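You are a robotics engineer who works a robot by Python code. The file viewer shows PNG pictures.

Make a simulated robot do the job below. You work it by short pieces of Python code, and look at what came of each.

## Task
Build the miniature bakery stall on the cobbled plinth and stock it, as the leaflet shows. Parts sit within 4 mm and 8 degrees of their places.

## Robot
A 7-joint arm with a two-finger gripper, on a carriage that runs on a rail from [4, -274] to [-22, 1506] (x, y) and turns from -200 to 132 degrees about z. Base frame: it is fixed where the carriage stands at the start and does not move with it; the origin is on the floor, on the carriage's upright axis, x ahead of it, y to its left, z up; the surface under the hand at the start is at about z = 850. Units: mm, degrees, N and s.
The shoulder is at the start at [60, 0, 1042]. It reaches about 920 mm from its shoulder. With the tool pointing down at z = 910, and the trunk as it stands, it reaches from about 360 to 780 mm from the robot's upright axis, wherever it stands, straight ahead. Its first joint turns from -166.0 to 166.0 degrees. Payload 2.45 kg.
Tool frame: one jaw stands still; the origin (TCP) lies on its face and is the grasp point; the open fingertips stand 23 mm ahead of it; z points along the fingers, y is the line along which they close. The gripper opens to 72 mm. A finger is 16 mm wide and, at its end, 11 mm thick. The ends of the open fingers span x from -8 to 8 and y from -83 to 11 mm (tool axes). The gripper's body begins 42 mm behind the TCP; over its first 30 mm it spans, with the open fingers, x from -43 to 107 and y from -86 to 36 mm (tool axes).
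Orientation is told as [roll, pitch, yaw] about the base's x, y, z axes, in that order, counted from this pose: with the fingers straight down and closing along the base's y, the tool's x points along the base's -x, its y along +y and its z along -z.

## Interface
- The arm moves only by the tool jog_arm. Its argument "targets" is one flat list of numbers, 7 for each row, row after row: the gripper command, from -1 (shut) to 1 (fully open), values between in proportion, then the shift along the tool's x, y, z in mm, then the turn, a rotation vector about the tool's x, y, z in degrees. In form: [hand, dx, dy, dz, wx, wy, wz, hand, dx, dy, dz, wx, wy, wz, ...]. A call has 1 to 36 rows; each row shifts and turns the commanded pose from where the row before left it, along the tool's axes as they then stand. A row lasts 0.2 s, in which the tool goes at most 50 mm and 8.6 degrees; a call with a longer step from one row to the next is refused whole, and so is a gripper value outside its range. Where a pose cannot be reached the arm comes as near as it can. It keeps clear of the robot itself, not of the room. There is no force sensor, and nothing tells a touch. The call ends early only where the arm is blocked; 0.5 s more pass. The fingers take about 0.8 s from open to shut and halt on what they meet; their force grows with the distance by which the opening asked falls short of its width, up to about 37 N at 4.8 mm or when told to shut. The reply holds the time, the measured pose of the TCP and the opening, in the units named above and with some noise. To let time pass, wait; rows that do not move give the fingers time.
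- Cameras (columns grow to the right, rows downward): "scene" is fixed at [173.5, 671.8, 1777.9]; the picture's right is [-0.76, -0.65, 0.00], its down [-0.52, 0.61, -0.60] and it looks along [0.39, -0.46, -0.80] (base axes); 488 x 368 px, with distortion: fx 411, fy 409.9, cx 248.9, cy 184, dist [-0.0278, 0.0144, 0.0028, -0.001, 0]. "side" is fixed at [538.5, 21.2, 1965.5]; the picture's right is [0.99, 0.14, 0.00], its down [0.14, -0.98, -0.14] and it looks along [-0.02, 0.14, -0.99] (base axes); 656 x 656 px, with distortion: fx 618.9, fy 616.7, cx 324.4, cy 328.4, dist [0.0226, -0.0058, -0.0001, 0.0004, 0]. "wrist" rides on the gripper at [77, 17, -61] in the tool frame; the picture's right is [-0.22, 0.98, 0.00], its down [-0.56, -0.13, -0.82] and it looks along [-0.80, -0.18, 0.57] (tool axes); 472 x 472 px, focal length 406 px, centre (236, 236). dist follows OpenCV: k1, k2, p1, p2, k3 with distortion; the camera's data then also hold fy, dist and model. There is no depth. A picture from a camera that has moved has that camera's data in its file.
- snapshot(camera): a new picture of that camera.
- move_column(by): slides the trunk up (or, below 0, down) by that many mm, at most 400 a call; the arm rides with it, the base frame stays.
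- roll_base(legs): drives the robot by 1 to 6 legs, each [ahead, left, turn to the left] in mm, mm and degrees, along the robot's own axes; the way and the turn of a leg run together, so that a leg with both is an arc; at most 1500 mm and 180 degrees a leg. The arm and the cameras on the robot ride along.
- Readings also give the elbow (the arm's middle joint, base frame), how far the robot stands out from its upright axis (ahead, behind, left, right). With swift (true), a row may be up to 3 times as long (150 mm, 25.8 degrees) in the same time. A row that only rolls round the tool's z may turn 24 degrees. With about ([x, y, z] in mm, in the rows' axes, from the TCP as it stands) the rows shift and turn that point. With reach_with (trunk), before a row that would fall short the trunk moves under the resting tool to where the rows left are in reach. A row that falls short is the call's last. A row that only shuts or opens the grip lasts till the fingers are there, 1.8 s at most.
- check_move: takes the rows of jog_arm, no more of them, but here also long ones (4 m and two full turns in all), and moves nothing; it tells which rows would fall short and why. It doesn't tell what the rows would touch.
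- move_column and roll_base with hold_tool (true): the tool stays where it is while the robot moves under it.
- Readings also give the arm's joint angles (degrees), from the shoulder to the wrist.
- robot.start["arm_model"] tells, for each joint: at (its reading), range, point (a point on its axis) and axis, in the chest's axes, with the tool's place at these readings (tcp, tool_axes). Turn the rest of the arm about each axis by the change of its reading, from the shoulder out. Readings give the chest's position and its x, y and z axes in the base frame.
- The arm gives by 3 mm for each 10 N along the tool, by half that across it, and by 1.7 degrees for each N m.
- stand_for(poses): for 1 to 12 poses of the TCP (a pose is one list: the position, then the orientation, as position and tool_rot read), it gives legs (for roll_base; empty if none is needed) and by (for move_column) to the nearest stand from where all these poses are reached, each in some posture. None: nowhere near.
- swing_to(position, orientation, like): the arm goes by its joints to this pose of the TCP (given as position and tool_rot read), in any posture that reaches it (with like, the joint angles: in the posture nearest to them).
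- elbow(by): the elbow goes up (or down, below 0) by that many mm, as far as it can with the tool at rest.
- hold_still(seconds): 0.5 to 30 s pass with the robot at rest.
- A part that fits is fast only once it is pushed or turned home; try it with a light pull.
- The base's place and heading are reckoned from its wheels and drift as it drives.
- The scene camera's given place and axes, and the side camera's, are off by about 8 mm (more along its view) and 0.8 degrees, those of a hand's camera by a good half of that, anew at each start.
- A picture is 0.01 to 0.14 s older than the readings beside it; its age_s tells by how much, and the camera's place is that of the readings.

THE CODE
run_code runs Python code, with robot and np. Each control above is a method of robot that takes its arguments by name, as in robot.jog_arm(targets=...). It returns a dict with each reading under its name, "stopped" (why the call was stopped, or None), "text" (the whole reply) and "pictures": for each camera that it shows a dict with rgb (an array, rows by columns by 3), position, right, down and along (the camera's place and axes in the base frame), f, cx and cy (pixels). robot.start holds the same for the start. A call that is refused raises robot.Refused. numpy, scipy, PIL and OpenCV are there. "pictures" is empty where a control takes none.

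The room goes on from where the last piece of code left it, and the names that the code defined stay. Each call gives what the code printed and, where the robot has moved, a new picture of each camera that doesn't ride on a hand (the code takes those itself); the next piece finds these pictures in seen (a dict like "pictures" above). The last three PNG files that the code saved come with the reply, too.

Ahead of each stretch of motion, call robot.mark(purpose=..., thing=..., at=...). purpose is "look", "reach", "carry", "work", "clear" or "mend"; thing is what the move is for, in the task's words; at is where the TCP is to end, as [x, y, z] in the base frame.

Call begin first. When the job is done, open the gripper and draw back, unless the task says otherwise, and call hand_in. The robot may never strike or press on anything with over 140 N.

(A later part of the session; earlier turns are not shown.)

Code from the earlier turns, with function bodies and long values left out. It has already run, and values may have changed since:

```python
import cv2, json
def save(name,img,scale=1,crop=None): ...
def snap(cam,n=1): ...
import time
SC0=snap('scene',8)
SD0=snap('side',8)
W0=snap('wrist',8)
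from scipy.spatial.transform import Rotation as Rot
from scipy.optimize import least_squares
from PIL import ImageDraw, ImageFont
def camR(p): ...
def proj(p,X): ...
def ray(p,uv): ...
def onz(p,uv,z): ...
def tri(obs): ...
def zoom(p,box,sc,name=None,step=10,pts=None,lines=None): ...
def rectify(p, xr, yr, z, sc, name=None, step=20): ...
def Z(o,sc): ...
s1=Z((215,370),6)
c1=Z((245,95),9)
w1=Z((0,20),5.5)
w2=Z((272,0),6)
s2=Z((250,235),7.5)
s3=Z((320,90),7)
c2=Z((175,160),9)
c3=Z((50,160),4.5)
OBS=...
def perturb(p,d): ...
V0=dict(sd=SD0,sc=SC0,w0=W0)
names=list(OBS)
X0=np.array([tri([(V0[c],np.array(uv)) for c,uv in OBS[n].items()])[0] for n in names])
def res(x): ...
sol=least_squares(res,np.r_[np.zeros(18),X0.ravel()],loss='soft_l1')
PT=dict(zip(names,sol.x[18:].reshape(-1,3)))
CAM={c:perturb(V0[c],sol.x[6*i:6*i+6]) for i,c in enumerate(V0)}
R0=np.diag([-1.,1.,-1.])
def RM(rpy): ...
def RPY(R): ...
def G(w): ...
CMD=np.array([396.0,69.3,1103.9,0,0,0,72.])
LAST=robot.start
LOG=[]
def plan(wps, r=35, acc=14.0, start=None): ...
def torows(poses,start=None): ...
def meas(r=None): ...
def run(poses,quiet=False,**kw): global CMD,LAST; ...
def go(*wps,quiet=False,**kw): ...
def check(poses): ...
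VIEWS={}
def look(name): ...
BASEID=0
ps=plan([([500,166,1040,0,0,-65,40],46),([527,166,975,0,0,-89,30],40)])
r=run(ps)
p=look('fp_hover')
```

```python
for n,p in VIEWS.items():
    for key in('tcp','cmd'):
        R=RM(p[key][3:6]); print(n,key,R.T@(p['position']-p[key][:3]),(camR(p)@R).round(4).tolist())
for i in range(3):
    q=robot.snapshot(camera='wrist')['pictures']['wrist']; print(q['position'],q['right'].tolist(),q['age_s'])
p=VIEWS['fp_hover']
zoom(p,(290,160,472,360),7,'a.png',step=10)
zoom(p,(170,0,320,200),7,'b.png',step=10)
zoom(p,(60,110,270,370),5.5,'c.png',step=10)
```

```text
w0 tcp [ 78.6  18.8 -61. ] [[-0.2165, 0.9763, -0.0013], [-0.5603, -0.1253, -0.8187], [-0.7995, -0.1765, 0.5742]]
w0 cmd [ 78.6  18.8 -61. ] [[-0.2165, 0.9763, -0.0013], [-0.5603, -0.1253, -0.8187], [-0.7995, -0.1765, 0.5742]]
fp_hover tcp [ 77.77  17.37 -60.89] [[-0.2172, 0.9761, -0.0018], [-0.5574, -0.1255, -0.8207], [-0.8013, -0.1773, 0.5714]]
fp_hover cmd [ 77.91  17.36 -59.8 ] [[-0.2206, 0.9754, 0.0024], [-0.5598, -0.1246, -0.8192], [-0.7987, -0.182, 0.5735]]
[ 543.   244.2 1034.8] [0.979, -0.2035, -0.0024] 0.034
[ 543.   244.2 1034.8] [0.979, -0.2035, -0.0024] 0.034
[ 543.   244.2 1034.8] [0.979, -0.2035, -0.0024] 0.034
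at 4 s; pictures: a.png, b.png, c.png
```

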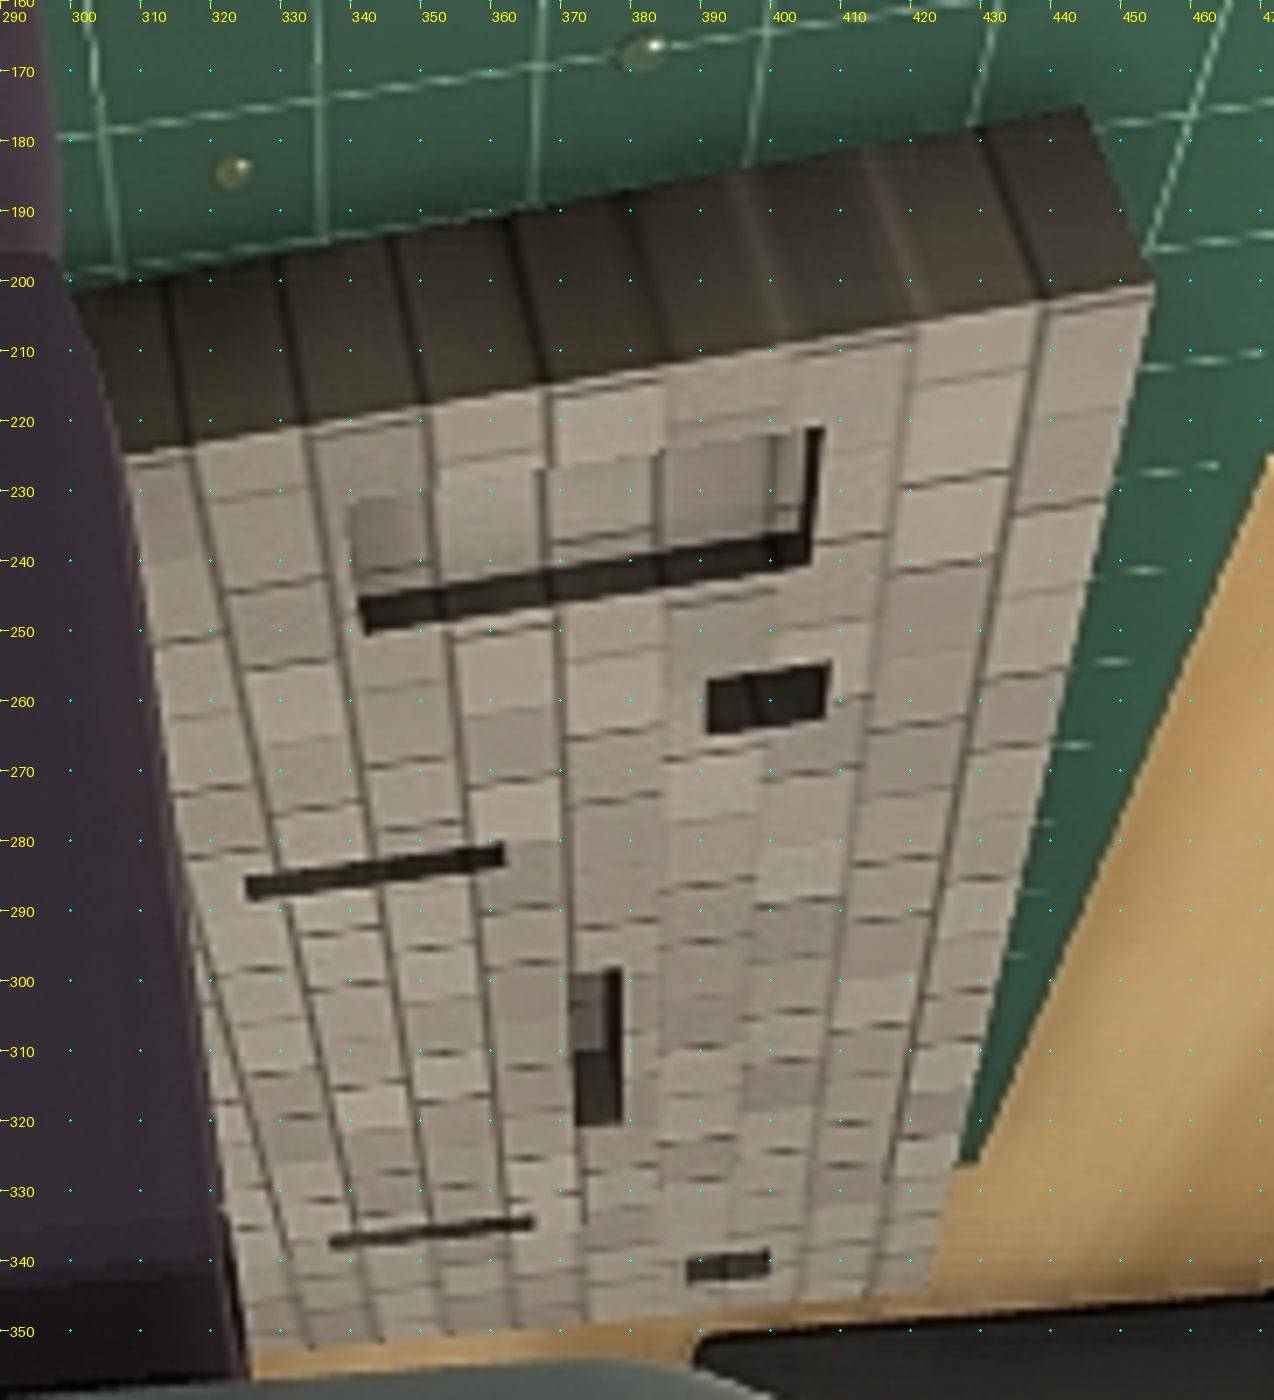

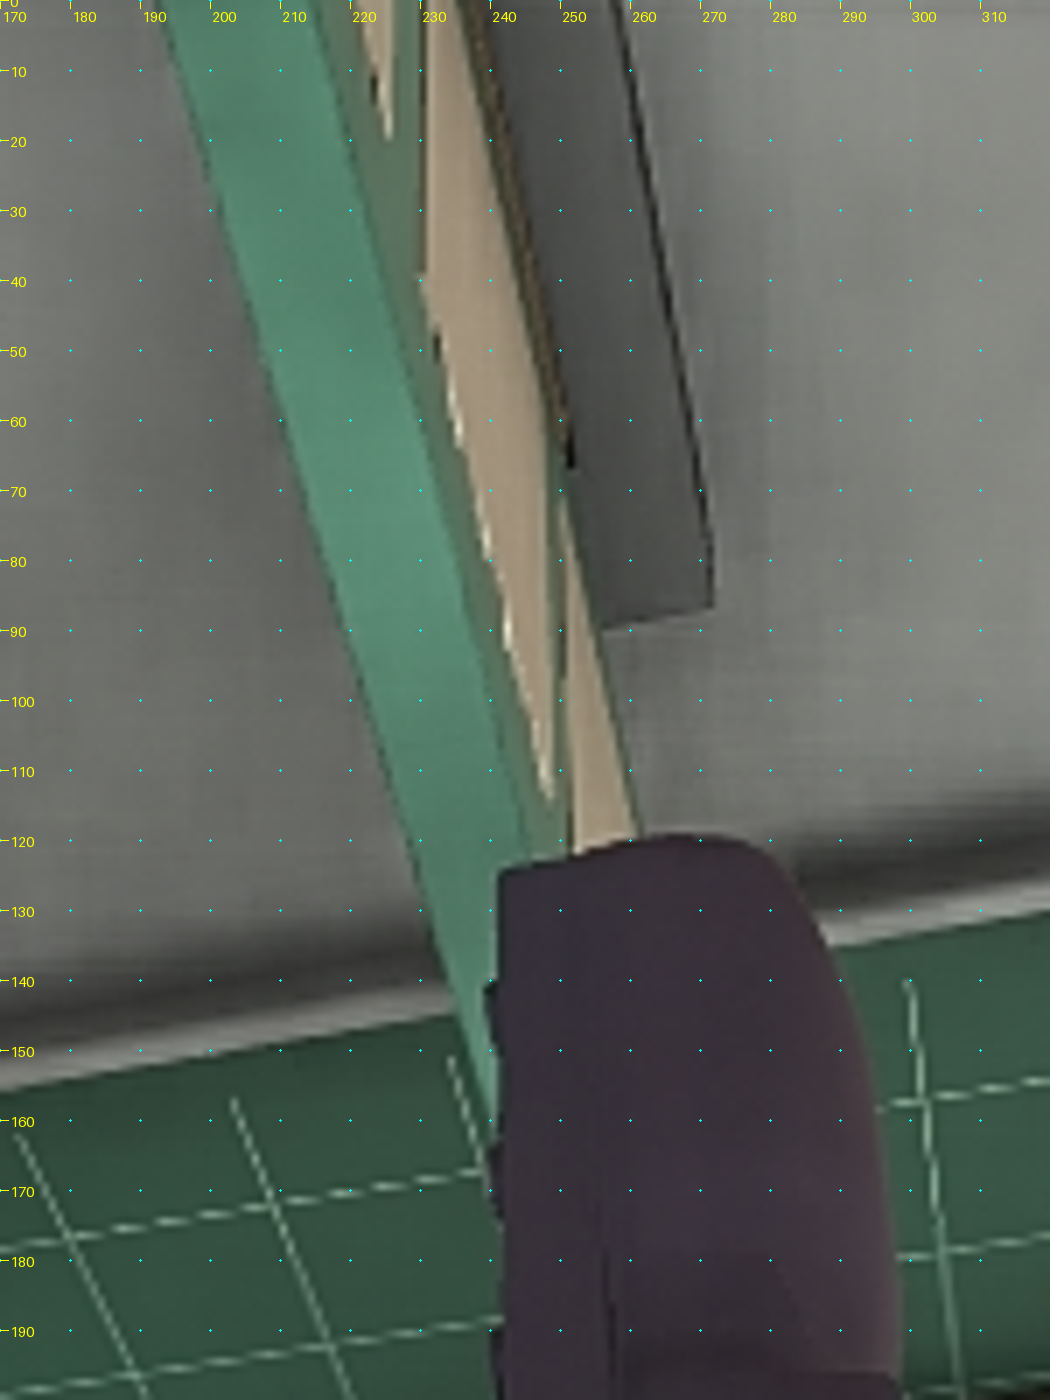

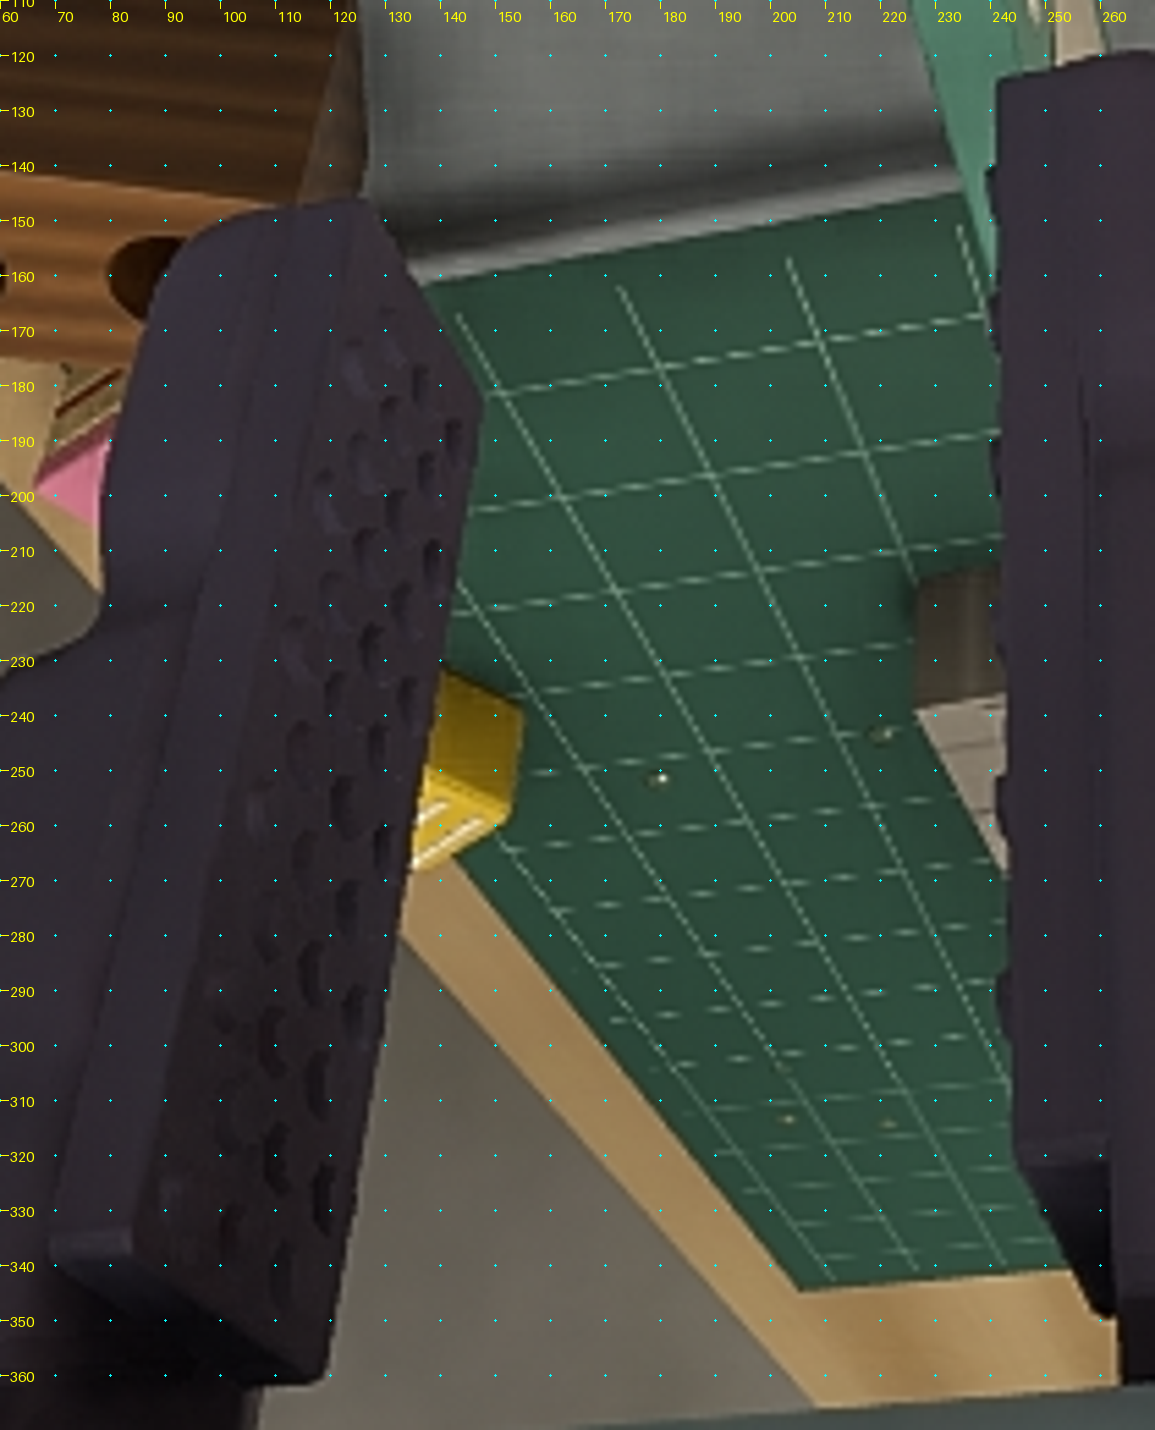

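```python
from scipy.ndimage import map_coordinates, gaussian_filter
CT=np.array([77.8,17.6,-60.9]); CR=camR(W0)@RM([0,0,0])   # given camera in tool frame (refined later)
PAR={}; PRI={}
def setp(pre,sig=None,**kw):
    for k,v in kw.items():
        if isinstance(v,tuple): PAR[pre+k]=float(v[0]); PRI[pre+k]=(float(v[0]),float(v[1]))
        else: PAR[pre+k]=float(v); PRI[pre+k]=(float(v),float(sig or 20))
S6=['x','y','z','a','b','c']
def set6(pre,st,sr,val=np.zeros(6)):
    for i,k in enumerate(S6): PAR[pre+k]=float(val[i]); PRI[pre+k]=(0.,st if i<3 else sr)
def get6(P,pre): return np.array([P.get(pre+k,0.) for k in S6])
def rv(d): return cv2.Rodrigues(np.radians(np.asarray(d,float)))[0]
def cam(name,P=None):
    P=P or PAR; p=VIEWS[name]
    if '_R' not in p: p['_R']=camR(p)
    q={k:p[k] for k in('f','cx','cy','fy','dist','rgb') if k in p}
    if 'tcp' not in p:
        d=get6(P,p['cal']); pos=p['position']+d[:3]; R=p['_R']@rv(d[3:]).T
    else:
        Rt=p['_R'].T@CR; pt=p['position']-Rt@CT
        d=get6(P,'v_'+name); Rt=rv(d[3:])@Rt; pt=pt+d[:3]
        b=get6(P,'base%d'%p['base']); Rb=rv(b[3:]); c0=BASEC.get(p['base'],np.zeros(3)); Rt=Rb@Rt; pt=Rb@(pt-c0)+c0+b[:3]
        e=get6(P,'E'); pos=pt+Rt@(CT+e[:3]); R=CR@rv(e[3:]).T@Rt.T
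        q['Rt']=Rt; q['pt']=pt; q['f']=p['f']+P.get('Ef',0)
    q['position']=pos; q['right'],q['down'],q['along']=R; q['R']=R
    return q
BASEC={0:np.zeros(3)}
_camR=camR
def camR(p): return p['R'] if 'R' in p else _camR(p)
VIEWS['sd']=SD0; SD0['cal']='SD'; VIEWS['sc']=SC0; SC0['cal']='SC'
set6('SD',10,.7,sol.x[:6]); set6('SC',10,.7,sol.x[6:12]); set6('E',3,.35)
for n in('w0','fp_hover'): set6('v_'+n,.25,.06)
def frame(P,pre):
    R=rv([0,0,P[pre+'c']])
    if pre+'a' in P: R=R@rv([P[pre+'a'],P.get(pre+'b',0),0])
    return R,np.array([P[pre+'x'],P[pre+'y'],P[pre+'z']])
def W(P,pre,X):
    R,t=frame(P,pre); return np.asarray(X,float)@R.T+t
def rect(cx,cy,hx,hy,z):
    c=[[cx-hx,cy-hy,z],[cx+hx,cy-hy,z],[cx+hx,cy+hy,z],[cx-hx,cy+hy,z]]
    return [[c[i],c[(i+1)%4]] for i in range(4)]   # edges: -y, +x, +y, -x
# plinth frame: origin at the centre of the four post holes, on the top face
setp('pl_',x=571.6,y=(-131,20),z=869.3,c=(4.5,5),hx=44.3,hy=88.6,hh=(6.6,2),sx=2,sy=60.6,sl=15.6,sw=(3.6,1),fx=25.3,fl=25.6,fw=(3.6,1),ox=75.4,oy0=-109,oy1=153.5,bx=24.5,by=126,bl=22.5,bw=12,h=20)
def m_plinth(P):
    g=lambda k:P['pl_'+k]; S=[]
    for sx in(-1,1):
        for sy in(-1,1): S+=rect(sx*g('hx'),sy*g('hy'),g('hh'),g('hh'),0)
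    for sy in(-1,1): S+=rect(g('sx'),sy*g('sy'),g('sl'),g('sw'),0)
    S+=rect(g('fx'),0,g('fw'),g('fl'),0)
    S+=rect(0,(g('oy0')+g('oy1'))/2,g('ox'),(g('oy1')-g('oy0'))/2,0)
    S+=rect(g('bx'),g('by'),g('bl'),g('bw'),0)
    return W(P,'pl_',S)
def handmask(p):
    if '_m' in p: return p['_m']
    h,w=p['rgb'].shape[:2]; m=np.zeros((h,w),np.uint8)
    if 'tcp' in p:
        cv2.fillPoly(m,[np.int32([[238,122],[262,116],[282,120],[296,155],[301,195],[312,230],[329,356],[385,352],[420,368],[445,410],[462,472],[0,472],[0,377],[259,358],[240,322]])],1)
        wd=p['tcp'][6]; c=dict(position=CT+[0,-2.2,0],R=CR,f=p['f'],cx=236,cy=236)
        pts=[[x,-wd+dy,z] for x in(-9,10.5) for dy,z in((1,25),(-12,25),(-15,0),(-24,-20),(-26,-45),(1,-45))]
        cv2.fillConvexPoly(m,cv2.convexHull(proj(c,pts).astype(np.int32)),1)
    for poly in p.get('occ',[]): cv2.fillPoly(m,[np.int32(poly)],1)
    p['_m']=m; return m
def find_edges(name,model,idx=None,R=3.,step=3.,trim=1.5,thr=6,kind='edge',P=None,mask=None):
    P=P or PAR; c=cam(name,P); p=VIEWS[name]; S=model(P,c) if getattr(model,'held',0) else model(P)
    if '_f' not in p: p['_f']=[gaussian_filter(p['rgb'][...,k].astype(float),.5) for k in range(3)]
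    m=handmask(p) if mask is None else mask; h,w=m.shape; out=[]
    ts=np.arange(-R-.5,R+.51,.25)
    for i in (range(len(S)) if idx is None else idx):
        A,B=S[i]
        if min((A-c['position'])@c['along'],(B-c['position'])@c['along'])<10: continue
        a,b=proj(c,[A,B]); L=np.linalg.norm(b-a)
        if L<2*trim+.5: continue
        t=(b-a)/L; n=np.array([-t[1],t[0]]); k=max(1,min(int((L-2*trim)/step),200))
        for s in trim+(np.arange(k)+.5)*(L-2*trim)/k:
            q=a+t*s
            if not(R+1<q[0]<w-R-1 and R+1<q[1]<h-R-1): continue
            if m[int(q[1]),int(q[0])] or m[int(q[1]+n[1]*R),int(q[0]+n[0]*R)] or m[int(q[1]-n[1]*R),int(q[0]-n[0]*R)]: continue
            g=q[None,None]+ts[:,None,None]*n+np.array([-.8,0,.8])[None,:,None]*t-.5
            pr=np.stack([map_coordinates(f,[g[...,1],g[...,0]],order=1).mean(1) for f in p['_f']],1)
            if kind=='edge': gr=np.linalg.norm(pr[4:]-pr[:-4],axis=1)/1.732
            else: gr=pr.mean(1)[2:-2]; gr=gr-np.median(gr)
            tt=ts[2:-2]; j=int(np.argmax(gr*np.exp(-.5*(tt/(1.5*R))**2)))
            while 0<j<len(gr)-1 and (gr[j+1]>gr[j] or gr[j-1]>gr[j]): j+=1 if gr[j+1]>gr[j-1] else -1
            if j in(0,len(gr)-1) or gr[j]<thr: continue
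            lo,hi=max(j-4,0),min(j+5,len(gr)); wgt=np.maximum(gr[lo:hi]-.6*gr[j],0)
            out.append((i,*(q+n*(wgt@tt[lo:hi]/wgt.sum()))))
    return np.array(out).reshape(-1,3)
def edge_res(c,S,E):
    i=E[:,0].astype(int); N=np.cross(S[i,0]-c['position'],S[i,1]-c['position']); N/=np.linalg.norm(N,axis=1,keepdims=True)
    Nc=N@c['R'].T; d=ray(c,E[:,1:])@c['R'].T; d=d/d[:,2:]
    return (Nc*d).sum(1)/np.hypot(Nc[:,0],Nc[:,1])*c['f']
def solve(free,edges=(),points=(),extra=None,show=True,write=True):
    # edges: (view,model,E,sigma); points: (view,fn,uv,sigma)
    keys=[k for k in PAR if any(k==f or (f.endswith('*') and k.startswith(f[:-1])) for f in free)]
    edges=[e for e in edges if len(e[2])]; vs=set(e[0] for e in edges)|set(e[0] for e in points)
    wts=[]
    for v,mo,E,sg in edges:
        cnt=np.bincount(E[:,0].astype(int))[E[:,0].astype(int)]; wts.append(1/sg/np.sqrt(np.maximum(cnt/6,1)))
    def f(x):
        P=dict(PAR); P.update(zip(keys,x)); C={v:cam(v,P) for v in vs}; M={}; r=[]
        for (v,mo,E,sg),w in zip(edges,wts):
            if getattr(mo,'held',0): S=mo(P,C[v])
            else:
                if mo not in M: M[mo]=mo(P)
                S=M[mo]
            e=edge_res(C[v],S,E)/sg; r.append(np.sign(e)*np.sqrt(2*np.log1p(e*e/2))*w*sg)
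        for v,fn,uv,sg in points:
            e=(proj(C[v],fn(P,C[v]) if getattr(fn,'held',0) else fn(P))-uv).ravel()/sg; r.append(np.sign(e)*np.sqrt(8*(np.sqrt(1+e*e/4)-1)))
        r.append([(P[k]-PRI[k][0])/PRI[k][1] for k in keys])
        if extra: r.append(extra(P))
        return np.concatenate(r)
    x0=np.array([PAR[k] for k in keys])
    def jac(x):
        f0=f(x); return np.stack([(f(x+1e-3*np.eye(len(x))[i])-f0)/1e-3 for i in range(len(x))],1)
    so=least_squares(f,x0,jac,max_nfev=25,x_scale='jac',ftol=1e-5)
    sd=np.sqrt(np.diag(np.linalg.inv(so.jac.T@so.jac)))
    if write: PAR.update(zip(keys,map(float,so.x)))
    if show:
        print(' '.join('%s=%.2f(%.2f)'%(k,v,s) for k,v,s in zip(keys,so.x,sd) if show==2 or not k.startswith(('v_','pt_'))))
        P=dict(PAR); P.update(zip(keys,so.x))
        print('  res:',[(v,mo.__name__,len(E),round(float(np.median(np.abs(edge_res(cam(v,P),mo(P,cam(v,P)) if getattr(mo,'held',0) else mo(P),E)))),2)) for v,mo,E,sg in edges])
    return dict(zip(keys,sd))
def overlay(name,models,box=None,sc=2.6,fn='a.png',E=None,step=20):
    c=cam(name); L=[]
    for mo in models:
        S=mo(PAR,c) if getattr(mo,'held',0) else mo(PAR)
        for A,B in S:
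            X=np.linspace(A,B,12); X=X[(X-c['position'])@c['along']>10]
            if len(X)>1: L.append(np.clip(proj(c,X),-3000,3000))
    h,w=c['rgb'].shape[:2]
    im=zoom(c,box or (0,0,w,h),sc,None,step,lines=L); x0,y0=(box or (0,0))[:2]; d=ImageDraw.Draw(im)
    if E is not None:
        for _,u,v in E: a,b=(u-x0)*sc,(v-y0)*sc; d.ellipse([a-1.5,b-1.5,a+1.5,b+1.5],fill=(0,255,0))
    if fn: im.save(fn)
    return im
# start from hand-picked points
h1=Z((290,160),7); h3=Z((60,110),5.5)
OBS['pl_FR']['fp_hover']=h1(1155,283); OBS['pl_BR']['fp_hover']=h3(916,712); OBS['hFR']['fp_hover']=h1(767,699); OBS['sR']['fp_hover']=h1(376,872)
OBS['sL']['fp_hover']=h1(432,1233); OBS['hFL']['fp_hover']=h1(728,1267); OBS['sF']['fp_hover']=h1(597,1054); OBS['aw_-x-y']['fp_hover']=(996/2.6,175/2.6)
OBS['bk_h1']['fp_hover']=(122/2.6,408/2.6)
PO=[]
for n in names:
    setp('pt_'+n,sig=100,x=PT[n][0],y=PT[n][1],z=PT[n][2])
    for v,uv in OBS[n].items(): PO.append((v,(lambda n:lambda P:np.array([P['pt_'+n+k] for k in 'xyz']))(n),np.array(uv),.4))
PN=names[:9]+['aw_-x-y','aw_+x-y','aw_s-y','aw_rs','fp_top-y','bk_h1','p4','p1','ct_-x+y','b2_h+y','cake','ct_+x-y']
PO2=[(v,(lambda n:lambda P:np.array([P['pt_'+n+k] for k in 'xyz']))(n),np.array(uv),.4) for n in PN for v,uv in OBS[n].items()]
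flat=lambda P:(lambda z:(z-z.mean())/.2)(np.array([P['pt_'+n+'z'] for n in names[:9]]))
t=time.time()
solve(['SD*','SC*','E*','v_*']+['pt_'+n+k for n in PN for k in 'xyz'],points=PO2,extra=flat); print(time.time()-t)
for n in PN: print(n,np.array([PAR['pt_'+n+k] for k in 'xyz']))
```

```text
SDx=-1.63(6.56) SDy=2.01(5.96) SDz=15.51(4.94) SDa=0.47(0.31) SDb=0.17(0.34) SDc=0.40(0.27) SCx=2.29(5.42) SCy=-3.46(4.76) SCz=-8.85(5.30) SCa=-0.32(0.20) SCb=-0.17(0.28) SCc=-0.15(0.28) Ex=-1.09(1.12) Ey=-3.31(1.05) Ez=0.58(2.82) Ea=-0.23(0.12) Eb=0.25(0.11) Ec=0.19(0.26)
  res: []
4.36225962638855
pl_BR [483.99  12.1  869.07]
pl_FR [633.89  24.16 869.08]
pl_FL [ 654.22 -237.35  869.1 ]
hBR [519.82 -49.28 869.09]
hFR [608.04 -42.6  869.07]
hFL [ 621.68 -219.22  869.09]
sR [566.11 -74.08 869.07]
sL [ 575.3  -194.73  869.08]
sF [ 595.86 -132.59  869.11]
aw_-x-y [583.2  125.31 865.14]
aw_+x-y [693.71 127.1  865.79]
aw_s-y [637.76 138.5  865.78]
aw_rs [636.69 226.97 895.25]
fp_top-y [521.73 105.86 920.96]
bk_h1 [418.56 123.74 885.73]
p4 [ 664.35  539.29 1010.3 ]
p1 [ 666.3   400.09 1011.5 ]
ct_-x+y [487.34 553.62 859.43]
b2_h+y [773.47 635.17 853.6 ]
cake [413.43  69.97 868.14]
ct_+x-y [558.11 409.77 860.4 ]
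at 4 s; pictures: none, as the robot has not moved
```

```python
setp('pl_',x=570.9,y=(-134.3,20),z=869.1,c=(4.5,5))
c=cam('w0'); 
g=np.array([onz(c,w1(a,b),849) for a,b in [(1101,114),(1131,243),(936,153),(790,73+75),(1227,88),(1264,213),(1385,184)]]); print(g)
c=cam('fp_hover'); print(np.array([onz(c,uv,849) for uv in [h1(320,102),h1(541,67),h1(768,34),h1(103,132),h3(660,367),h3(819,342),h3(711,475)]]))
for R_ in(3,2):
    ED=[(v,m_plinth,find_edges(v,m_plinth,R=R_ if v not in('sd','sc') else 1.5,trim=1.5),.3) for v in('w0','fp_hover','sd')]
    solve(['pl_*'],edges=ED)
overlay('w0',[m_plinth],(0,20,260,240),5,'a.png',ED[0][2]); overlay('fp_hover',[m_plinth],(200,160,472,360),5,'b.png',ED[1][2])
```

```text
[[482.62  19.79 849.  ]
 [503.13  18.37 849.  ]
 [482.9   -5.66 849.  ]
 [477.39 -26.34 849.  ]
 [482.96  38.61 849.  ]
 [502.89  39.33 849.  ]
 [502.4   58.04 849.  ]]
[[563.5   41.29 849.  ]
 [583.38  41.76 849.  ]
 [603.27  41.84 849.  ]
 [543.46  41.41 849.  ]
 [463.68  60.36 849.  ]
 [483.3   60.52 849.  ]
 [463.78  40.35 849.  ]]
pl_x=570.78(0.06) pl_y=-134.48(0.07) pl_z=869.04(0.05) pl_c=4.42(0.03) pl_hx=44.18(0.08) pl_hy=88.62(0.08) pl_hh=6.33(0.05) pl_sx=0.05(0.17) pl_sy=60.44(0.06) pl_sl=15.51(0.16) pl_sw=3.35(0.06) pl_fx=25.16(0.09) pl_fl=25.50(0.21) pl_fw=3.40(0.07) pl_ox=75.34(0.06) pl_oy0=-108.70(0.20) pl_oy1=153.10(0.10) pl_bx=24.99(0.09) pl_by=126.90(0.09) pl_bl=22.65(0.07) pl_bw=12.53(0.07) pl_h=20.00(20.00)
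  res: [('w0', 'm_plinth', 292, 0.07), ('fp_hover', 'm_plinth', 237, 0.13), ('sd', 'm_plinth', 228, 0.13)]
pl_x=570.79(0.06) pl_y=-134.52(0.07) pl_z=869.02(0.05) pl_c=4.42(0.03) pl_hx=44.17(0.08) pl_hy=88.64(0.08) pl_hh=6.34(0.05) pl_sx=-0.09(0.13) pl_sy=60.45(0.06) pl_sl=15.44(0.12) pl_sw=3.35(0.06) pl_fx=25.16(0.09) pl_fl=25.51(0.21) pl_fw=3.41(0.07) pl_ox=75.34(0.06) pl_oy0=-108.64(0.20) pl_oy1=153.13(0.10) pl_bx=24.99(0.09) pl_by=126.93(0.09) pl_bl=22.67(0.07) pl_bw=12.55(0.07) pl_h=20.00(20.00)
  res: [('w0', 'm_plinth', 292, 0.08), ('fp_hover', 'm_plinth', 251, 0.1), ('sd', 'm_plinth', 230, 0.13)]
at 4 s; pictures: a.png, b.png
```

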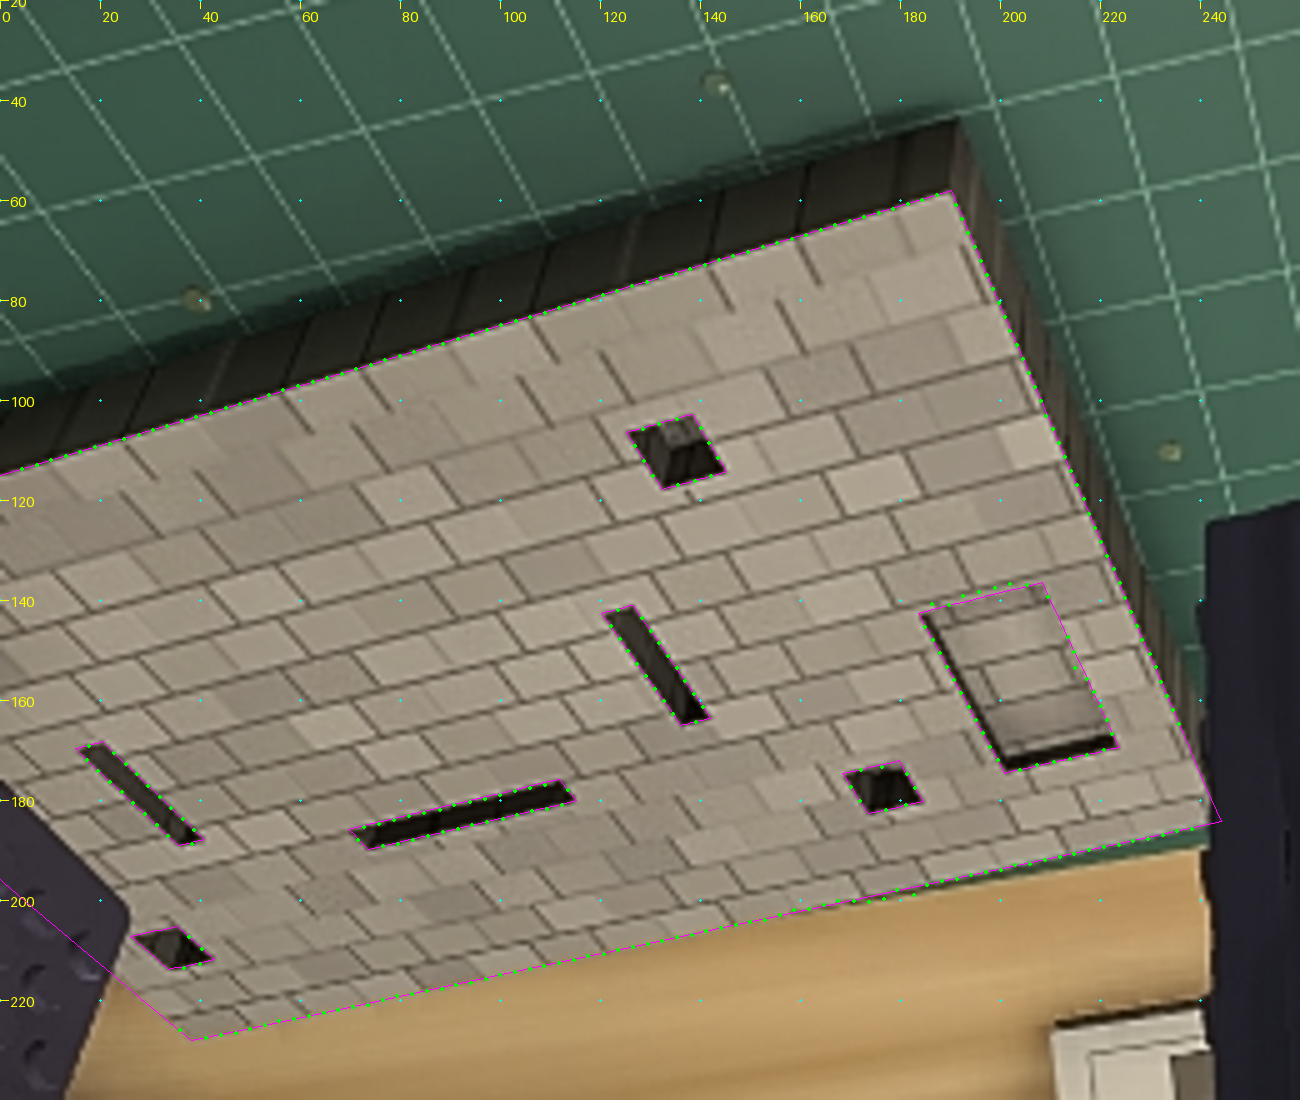

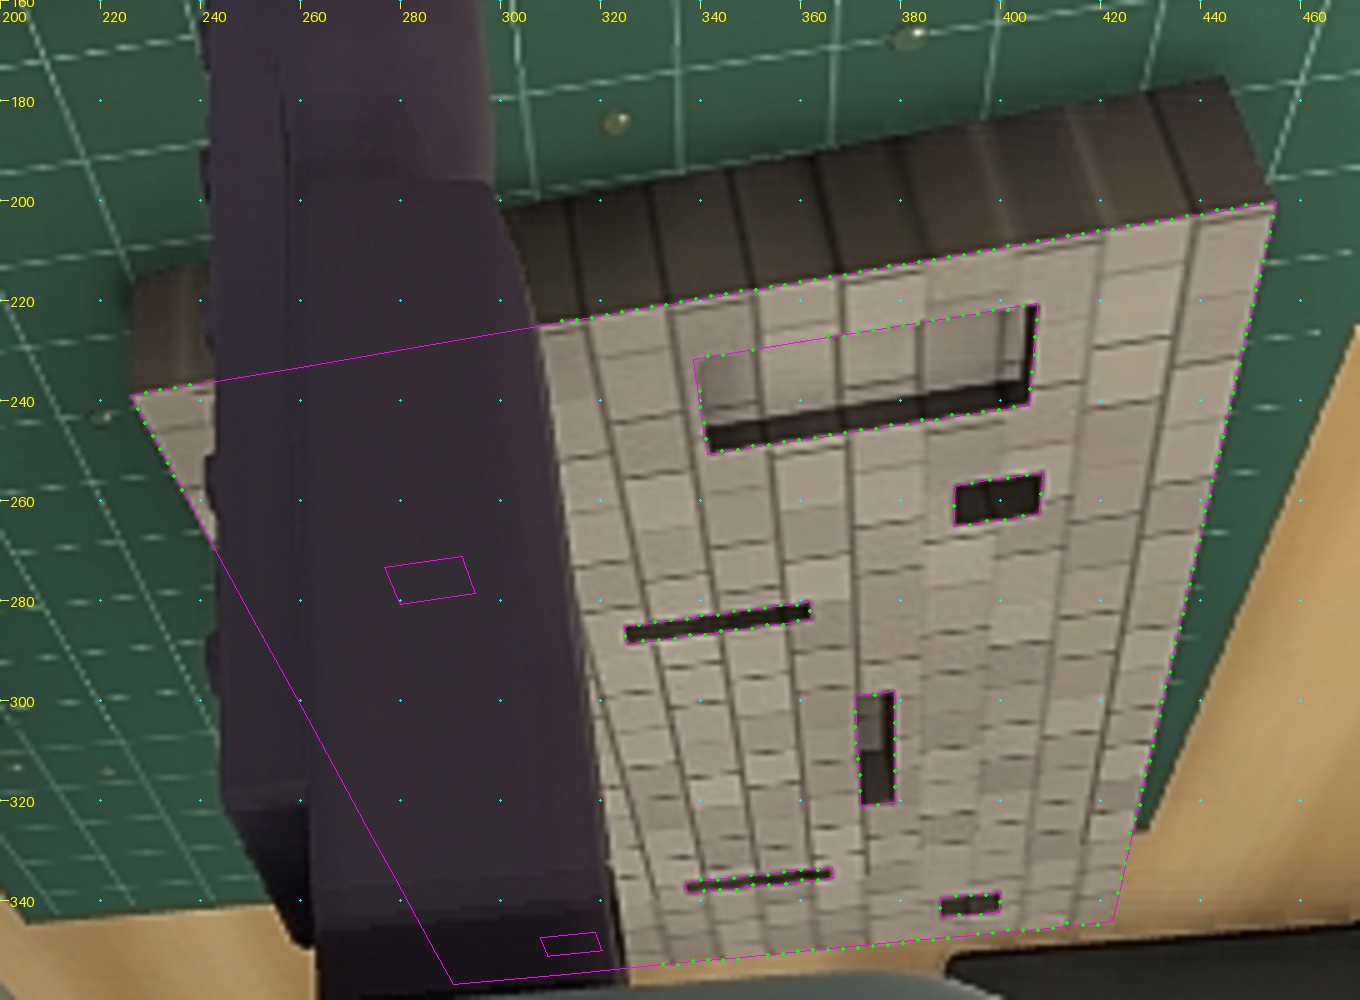

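```python
setp('mat_',x=483.3,y=39.8,z=849,c=(.8,3),g=(20,.3))
def m_mat(P):
    g=P['mat_g']; S=[[[i*g,-13*g,0],[i*g,1.4*g,0]] for i in range(-4,9)]+[[[-4.2*g,j*g,0],[8.4*g,j*g,0]] for j in range(-13,2)]
    return W(P,'mat_',S)
def matmask(v):
    p=VIEWS[v]; a=cv2.blur(p['rgb'],(5,5)).astype(int)
    gr=((a[...,1]-a[...,0]>10)&(a[...,1]-a[...,2]>4)).astype(np.uint8)
    gr=cv2.erode(gr,np.ones((5,5),np.uint8))
    c=cam(v); mm=np.zeros_like(gr)
    X=np.array([[x,y,0] for x in np.linspace(-85,175,14) for y in np.linspace(-270,32,16)]); X=W(PAR,'mat_',X); X=X[(X-c['position'])@c['along']>20]
    if len(X)>2: cv2.fillConvexPoly(mm,cv2.convexHull(np.clip(proj(c,X),-4000,4000).astype(np.int32)),1)
    return ((gr*mm==0)|(handmask(p)>0)).astype(np.uint8)
def mat_edges(v,R=3): return (v,m_mat,find_edges(v,m_mat,R=R,step=5,kind='ridge',thr=14,mask=matmask(v)),.35)
for R_ in (4,2):
    EM=[mat_edges(v,R_) for v in('w0','fp_hover')]
    solve(['mat_*'],edges=EM)
PLE={v:find_edges(v,m_plinth,R=2 if v!='sd' else 1.5) for v in('w0','fp_hover','sd')}
ED=[(v,m_plinth,E,.3) for v,E in PLE.items()]
t=time.time()
solve(['SD*','SC*','E*','v_*','pl_*','mat_*']+['pt_'+n+k for n in PN for k in 'xyz'],edges=ED+EM,points=PO2,extra=flat,show=2); print(time.time()-t)
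overlay('fp_hover',[m_mat],(100,100,472,360),3.5,'a.png',EM[1][2])
```

```text
mat_x=483.12(0.04) mat_y=38.37(0.05) mat_z=847.18(0.05) mat_c=0.84(0.02) mat_g=20.12(0.01)
  res: [('w0', 'm_mat', 282, 0.08), ('fp_hover', 'm_mat', 289, 0.13)]
mat_x=483.11(0.03) mat_y=38.35(0.05) mat_z=847.15(0.05) mat_c=0.85(0.02) mat_g=20.12(0.01)
  res: [('w0', 'm_mat', 269, 0.08), ('fp_hover', 'm_mat', 276, 0.13)]
SDx=6.08(5.77) SDy=-6.92(4.77) SDz=15.83(3.71) SDa=0.94(0.25) SDb=0.57(0.30) SDc=0.33(0.26) SCx=3.69(5.12) SCy=-3.46(3.86) SCz=-5.65(4.71) SCa=-0.18(0.19) SCb=-0.12(0.27) SCc=-0.27(0.27) Ex=-1.06(0.68) Ey=-3.03(0.91) Ez=0.84(2.73) Ea=-0.28(0.05) Eb=0.28(0.05) Ec=0.29(0.26) v_w0x=0.03(0.25) v_w0y=-0.00(0.25) v_w0z=-0.02(0.24) v_w0a=0.05(0.05) v_w0b=-0.04(0.05) v_w0c=-0.03(0.05) v_fp_hoverx=-0.02(0.25) v_fp_hovery=0.01(0.25) v_fp_hoverz=0.03(0.24) v_fp_hovera=0.04(0.05) v_fp_hoverb=0.03(0.05) v_fp_hoverc=0.03(0.05) pl_x=570.52(0.94) pl_y=-134.23(0.75) pl_z=868.48(2.87) pl_c=4.30(0.26) pl_hx=44.23(0.16) pl_hy=88.51(0.30) pl_hh=6.33(0.06) pl_sx=-0.09(0.13) pl_sy=60.35(0.20) pl_sl=15.46(0.13) pl_sw=3.34(0.06) pl_fx=25.22(0.12) pl_fl=25.46(0.23) pl_fw=3.40(0.07) pl_ox=75.39(0.24) pl_oy0=-108.40(0.41) pl_oy1=152.96(0.48) pl_bx=25.00(0.12) pl_by=126.78(0.40) pl_bl=22.69(0.10) pl_bw=12.54(0.08) pl_h=20.00(20.00) pt_pl_BRx=484.01(0.41) pt_pl_BRy=12.39(0.46) pt_pl_BRz=868.52(2.88) pt_pl_FRx=634.02(0.58) pt_pl_FRy=24.08(0.79) pt_pl_FRz=868.53(2.88) pt_pl_FLx=653.59(1.53) pt_pl_FLy=-237.05(1.29) pt_pl_FLz=868.53(2.89) pt_hBRx=519.72(0.66) pt_hBRy=-49.02(0.58) pt_hBRz=868.51(2.89) pt_hFRx=608.02(0.68) pt_hFRy=-42.53(0.73) pt_hFRz=868.51(2.88) pt_hFLx=621.27(1.38) pt_hFLy=-218.97(1.16) pt_hFLz=868.50(2.88) pt_sRx=566.02(0.73) pt_sRy=-73.93(0.69) pt_sRz=868.50(2.88) pt_sLx=574.96(1.23) pt_sLy=-194.48(1.01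) pt_sLz=868.49(2.88) pt_sFx=595.66(0.99) pt_sFy=-132.44(0.88) pt_sFz=868.53(2.88) pt_aw_-x-yx=583.37(0.54) pt_aw_-x-yy=125.54(0.58) pt_aw_-x-yz=864.96(2.92) pt_aw_+x-yx=694.03(1.07) pt_aw_+x-yy=127.17(1.01) pt_aw_+x-yz=865.50(3.03) pt_aw_s-yx=638.03(1.05) pt_aw_s-yy=138.66(0.81) pt_aw_s-yz=865.53(3.06) pt_aw_rsx=637.37(1.18) pt_aw_rsy=227.20(0.94) pt_aw_rsz=894.96(2.99) pt_fp_top-yx=522.15(0.75) pt_fp_top-yy=106.10(0.44) pt_fp_top-yz=920.33(2.97) pt_bk_h1x=418.73(0.70) pt_bk_h1y=124.06(0.73) pt_bk_h1z=885.35(2.92) pt_cakex=413.34(0.77) pt_cakey=70.43(0.88) pt_cakez=867.71(3.51) pt_ct_+x-yx=558.66(1.82) pt_ct_+x-yy=410.88(1.50) pt_ct_+x-yz=861.41(3.67) pt_ct_-x+yx=487.83(2.41) pt_ct_-x+yy=555.23(2.00) pt_ct_-x+yz=861.83(3.91) pt_p1x=668.16(1.99) pt_p1y=400.13(1.55) pt_p1z=1011.13(3.43) pt_p4x=666.34(2.53) pt_p4y=539.92(2.01) pt_p4z=1010.70(3.58) pt_b2_h+yx=774.52(3.07) pt_b2_h+yy=636.24(2.68) pt_b2_h+yz=855.50(4.33) mat_x=483.22(0.31) mat_y=38.75(0.35) mat_z=846.67(2.89) mat_c=0.69(0.26) mat_g=20.12(0.06)
  res: [('w0', 'm_plinth', 292, 0.06), ('fp_hover', 'm_plinth', 251, 0.09), ('sd', 'm_plinth', 229, 0.12), ('w0', 'm_mat', 269, 0.06), ('fp_hover', 'm_mat', 276, 0.08)]
5.344356298446655
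at 4 s; pictures: a.png
```

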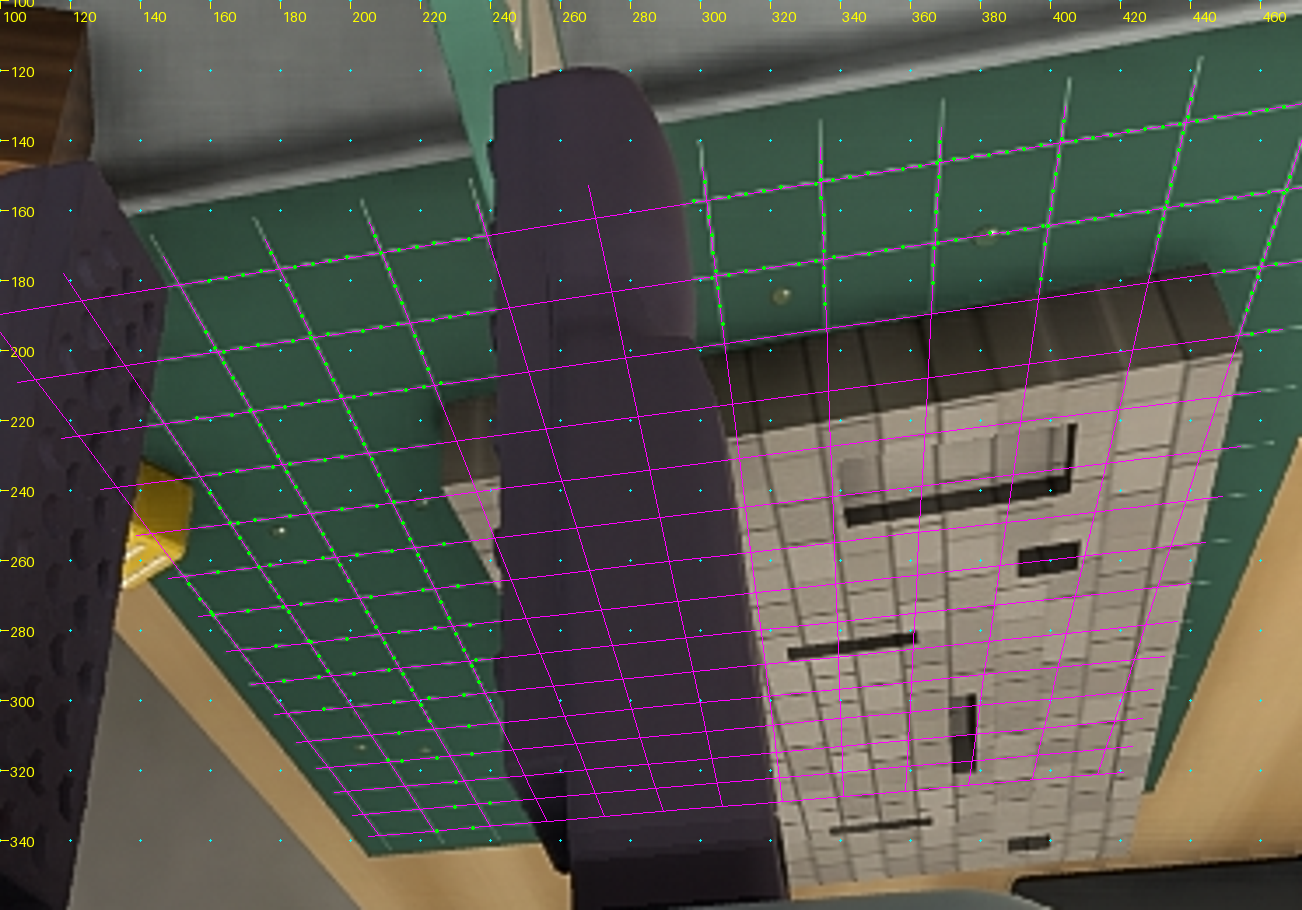

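```python
setp('mat_',g=(20,.02))
def held(fn): fn.held=1; return fn
def T2W(c,X): return np.asarray(X,float)@c['Rt'].T+c['pt']
setp('fg_',d=(.6,.6),x=(8,.3),z=(23,.5))
FP=[('fp_hover',held(lambda P,c:T2W(c,[P['fg_x'],P['fg_d'],P['fg_z']])),np.array([241.1,124.3]),1.),
    ('fp_hover',held(lambda P,c:T2W(c,[P['fg_x'],-30.1-P['fg_d'],P['fg_z']])),np.array([126.5,145.5]),1.),
    ('fp_hover',held(lambda P,c:T2W(c,[-P['fg_x'],-30.1-P['fg_d'],P['fg_z']])),np.array([147.6,181.5]),1.)]
for n in('w0','fp_hover'): set6('v_'+n,.5,.1)
GL=['SD*','SC*','E*','v_*','pl_*','mat_*','fg_*']+['pt_'+n+k for n in PN for k in 'xyz']
solve(GL,edges=ED+EM,points=PO2+FP,extra=flat)
print({k:round(v,2) for k,v in PAR.items() if k.startswith('v_')})
c=cam('fp_hover'); print([ (proj(c,f(PAR,c))-uv) for _,f,uv,_ in FP])
# generic upright panel: local x along its length, y across, origin top centre
def boxe(hx,hy,z0,z1,cx=0,cy=0):
    S=rect(cx,cy,hx,hy,z1)+rect(cx,cy,hx,hy,z0)
    S+=[[[cx+a*hx,cy+b*hy,z0],[cx+a*hx,cy+b*hy,z1]] for a,b in((-1,-1),(1,-1),(1,1),(-1,1))]
    return S  # 0-3 top(-y,+x,+y,-x), 4-7 bottom, 8-11 uprights (--,+-,++,-+)
setp('fp_',x=521.2,y=162,z=921,c=(90.8,3),l=56,t=(3,.3),h=52)
def m_fp(P): return W(P,'fp_',boxe(P['fp_l'],P['fp_t'],-P['fp_h'],0))
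overlay('w0',[m_fp],(290,0,472,140),6,'a.png'); overlay('fp_hover',[m_fp],(170,0,320,200),5,'b.png')
```

```text
SDx=8.05(5.77) SDy=-9.28(4.80) SDz=13.16(1.78) SDa=1.08(0.25) SDb=0.67(0.30) SDc=0.29(0.20) SCx=5.97(4.80) SCy=-6.42(3.37) SCz=-6.23(4.00) SCa=-0.14(0.19) SCb=-0.12(0.27) SCc=-0.32(0.22) Ex=-2.10(0.52) Ey=-2.76(0.43) Ez=-1.18(0.80) Ea=-0.27(0.07) Eb=0.27(0.08) Ec=0.33(0.20) pl_x=570.18(0.95) pl_y=-132.91(0.67) pl_z=871.80(0.86) pl_c=4.25(0.20) pl_hx=43.98(0.09) pl_hy=87.97(0.15) pl_hh=6.29(0.05) pl_sx=-0.09(0.13) pl_sy=59.98(0.10) pl_sl=15.37(0.12) pl_sw=3.32(0.06) pl_fx=25.08(0.10) pl_fl=25.31(0.22) pl_fw=3.38(0.07) pl_ox=74.97(0.10) pl_oy0=-107.73(0.27) pl_oy1=152.05(0.21) pl_bx=24.86(0.09) pl_by=126.03(0.18) pl_bl=22.57(0.08) pl_bw=12.46(0.07) pl_h=20.00(20.00) mat_x=483.53(0.49) mat_y=39.14(0.53) mat_z=850.12(0.86) mat_c=0.64(0.20) mat_g=20.00(0.02) fg_d=1.09(0.20) fg_x=7.62(0.18) fg_z=23.05(0.49)
  res: [('w0', 'm_plinth', 292, 0.06), ('fp_hover', 'm_plinth', 251, 0.1), ('sd', 'm_plinth', 229, 0.12), ('w0', 'm_mat', 269, 0.06), ('fp_hover', 'm_mat', 276, 0.09)]
{'v_w0x': 0.17, 'v_w0y': -0.13, 'v_w0z': -0.37, 'v_w0a': 0.08, 'v_w0b': -0.05, 'v_w0c': -0.03, 'v_fp_hoverx': -0.15, 'v_fp_hovery': 0.21, 'v_fp_hoverz': 0.39, 'v_fp_hovera': 0.05, 'v_fp_hoverb': 0.03, 'v_fp_hoverc': 0.02}
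[array([-0.13, -0.33]), array([-0.13, -0.23]), array([0.6 , 0.79])]
at 4 s; pictures: a.png, b.png
```

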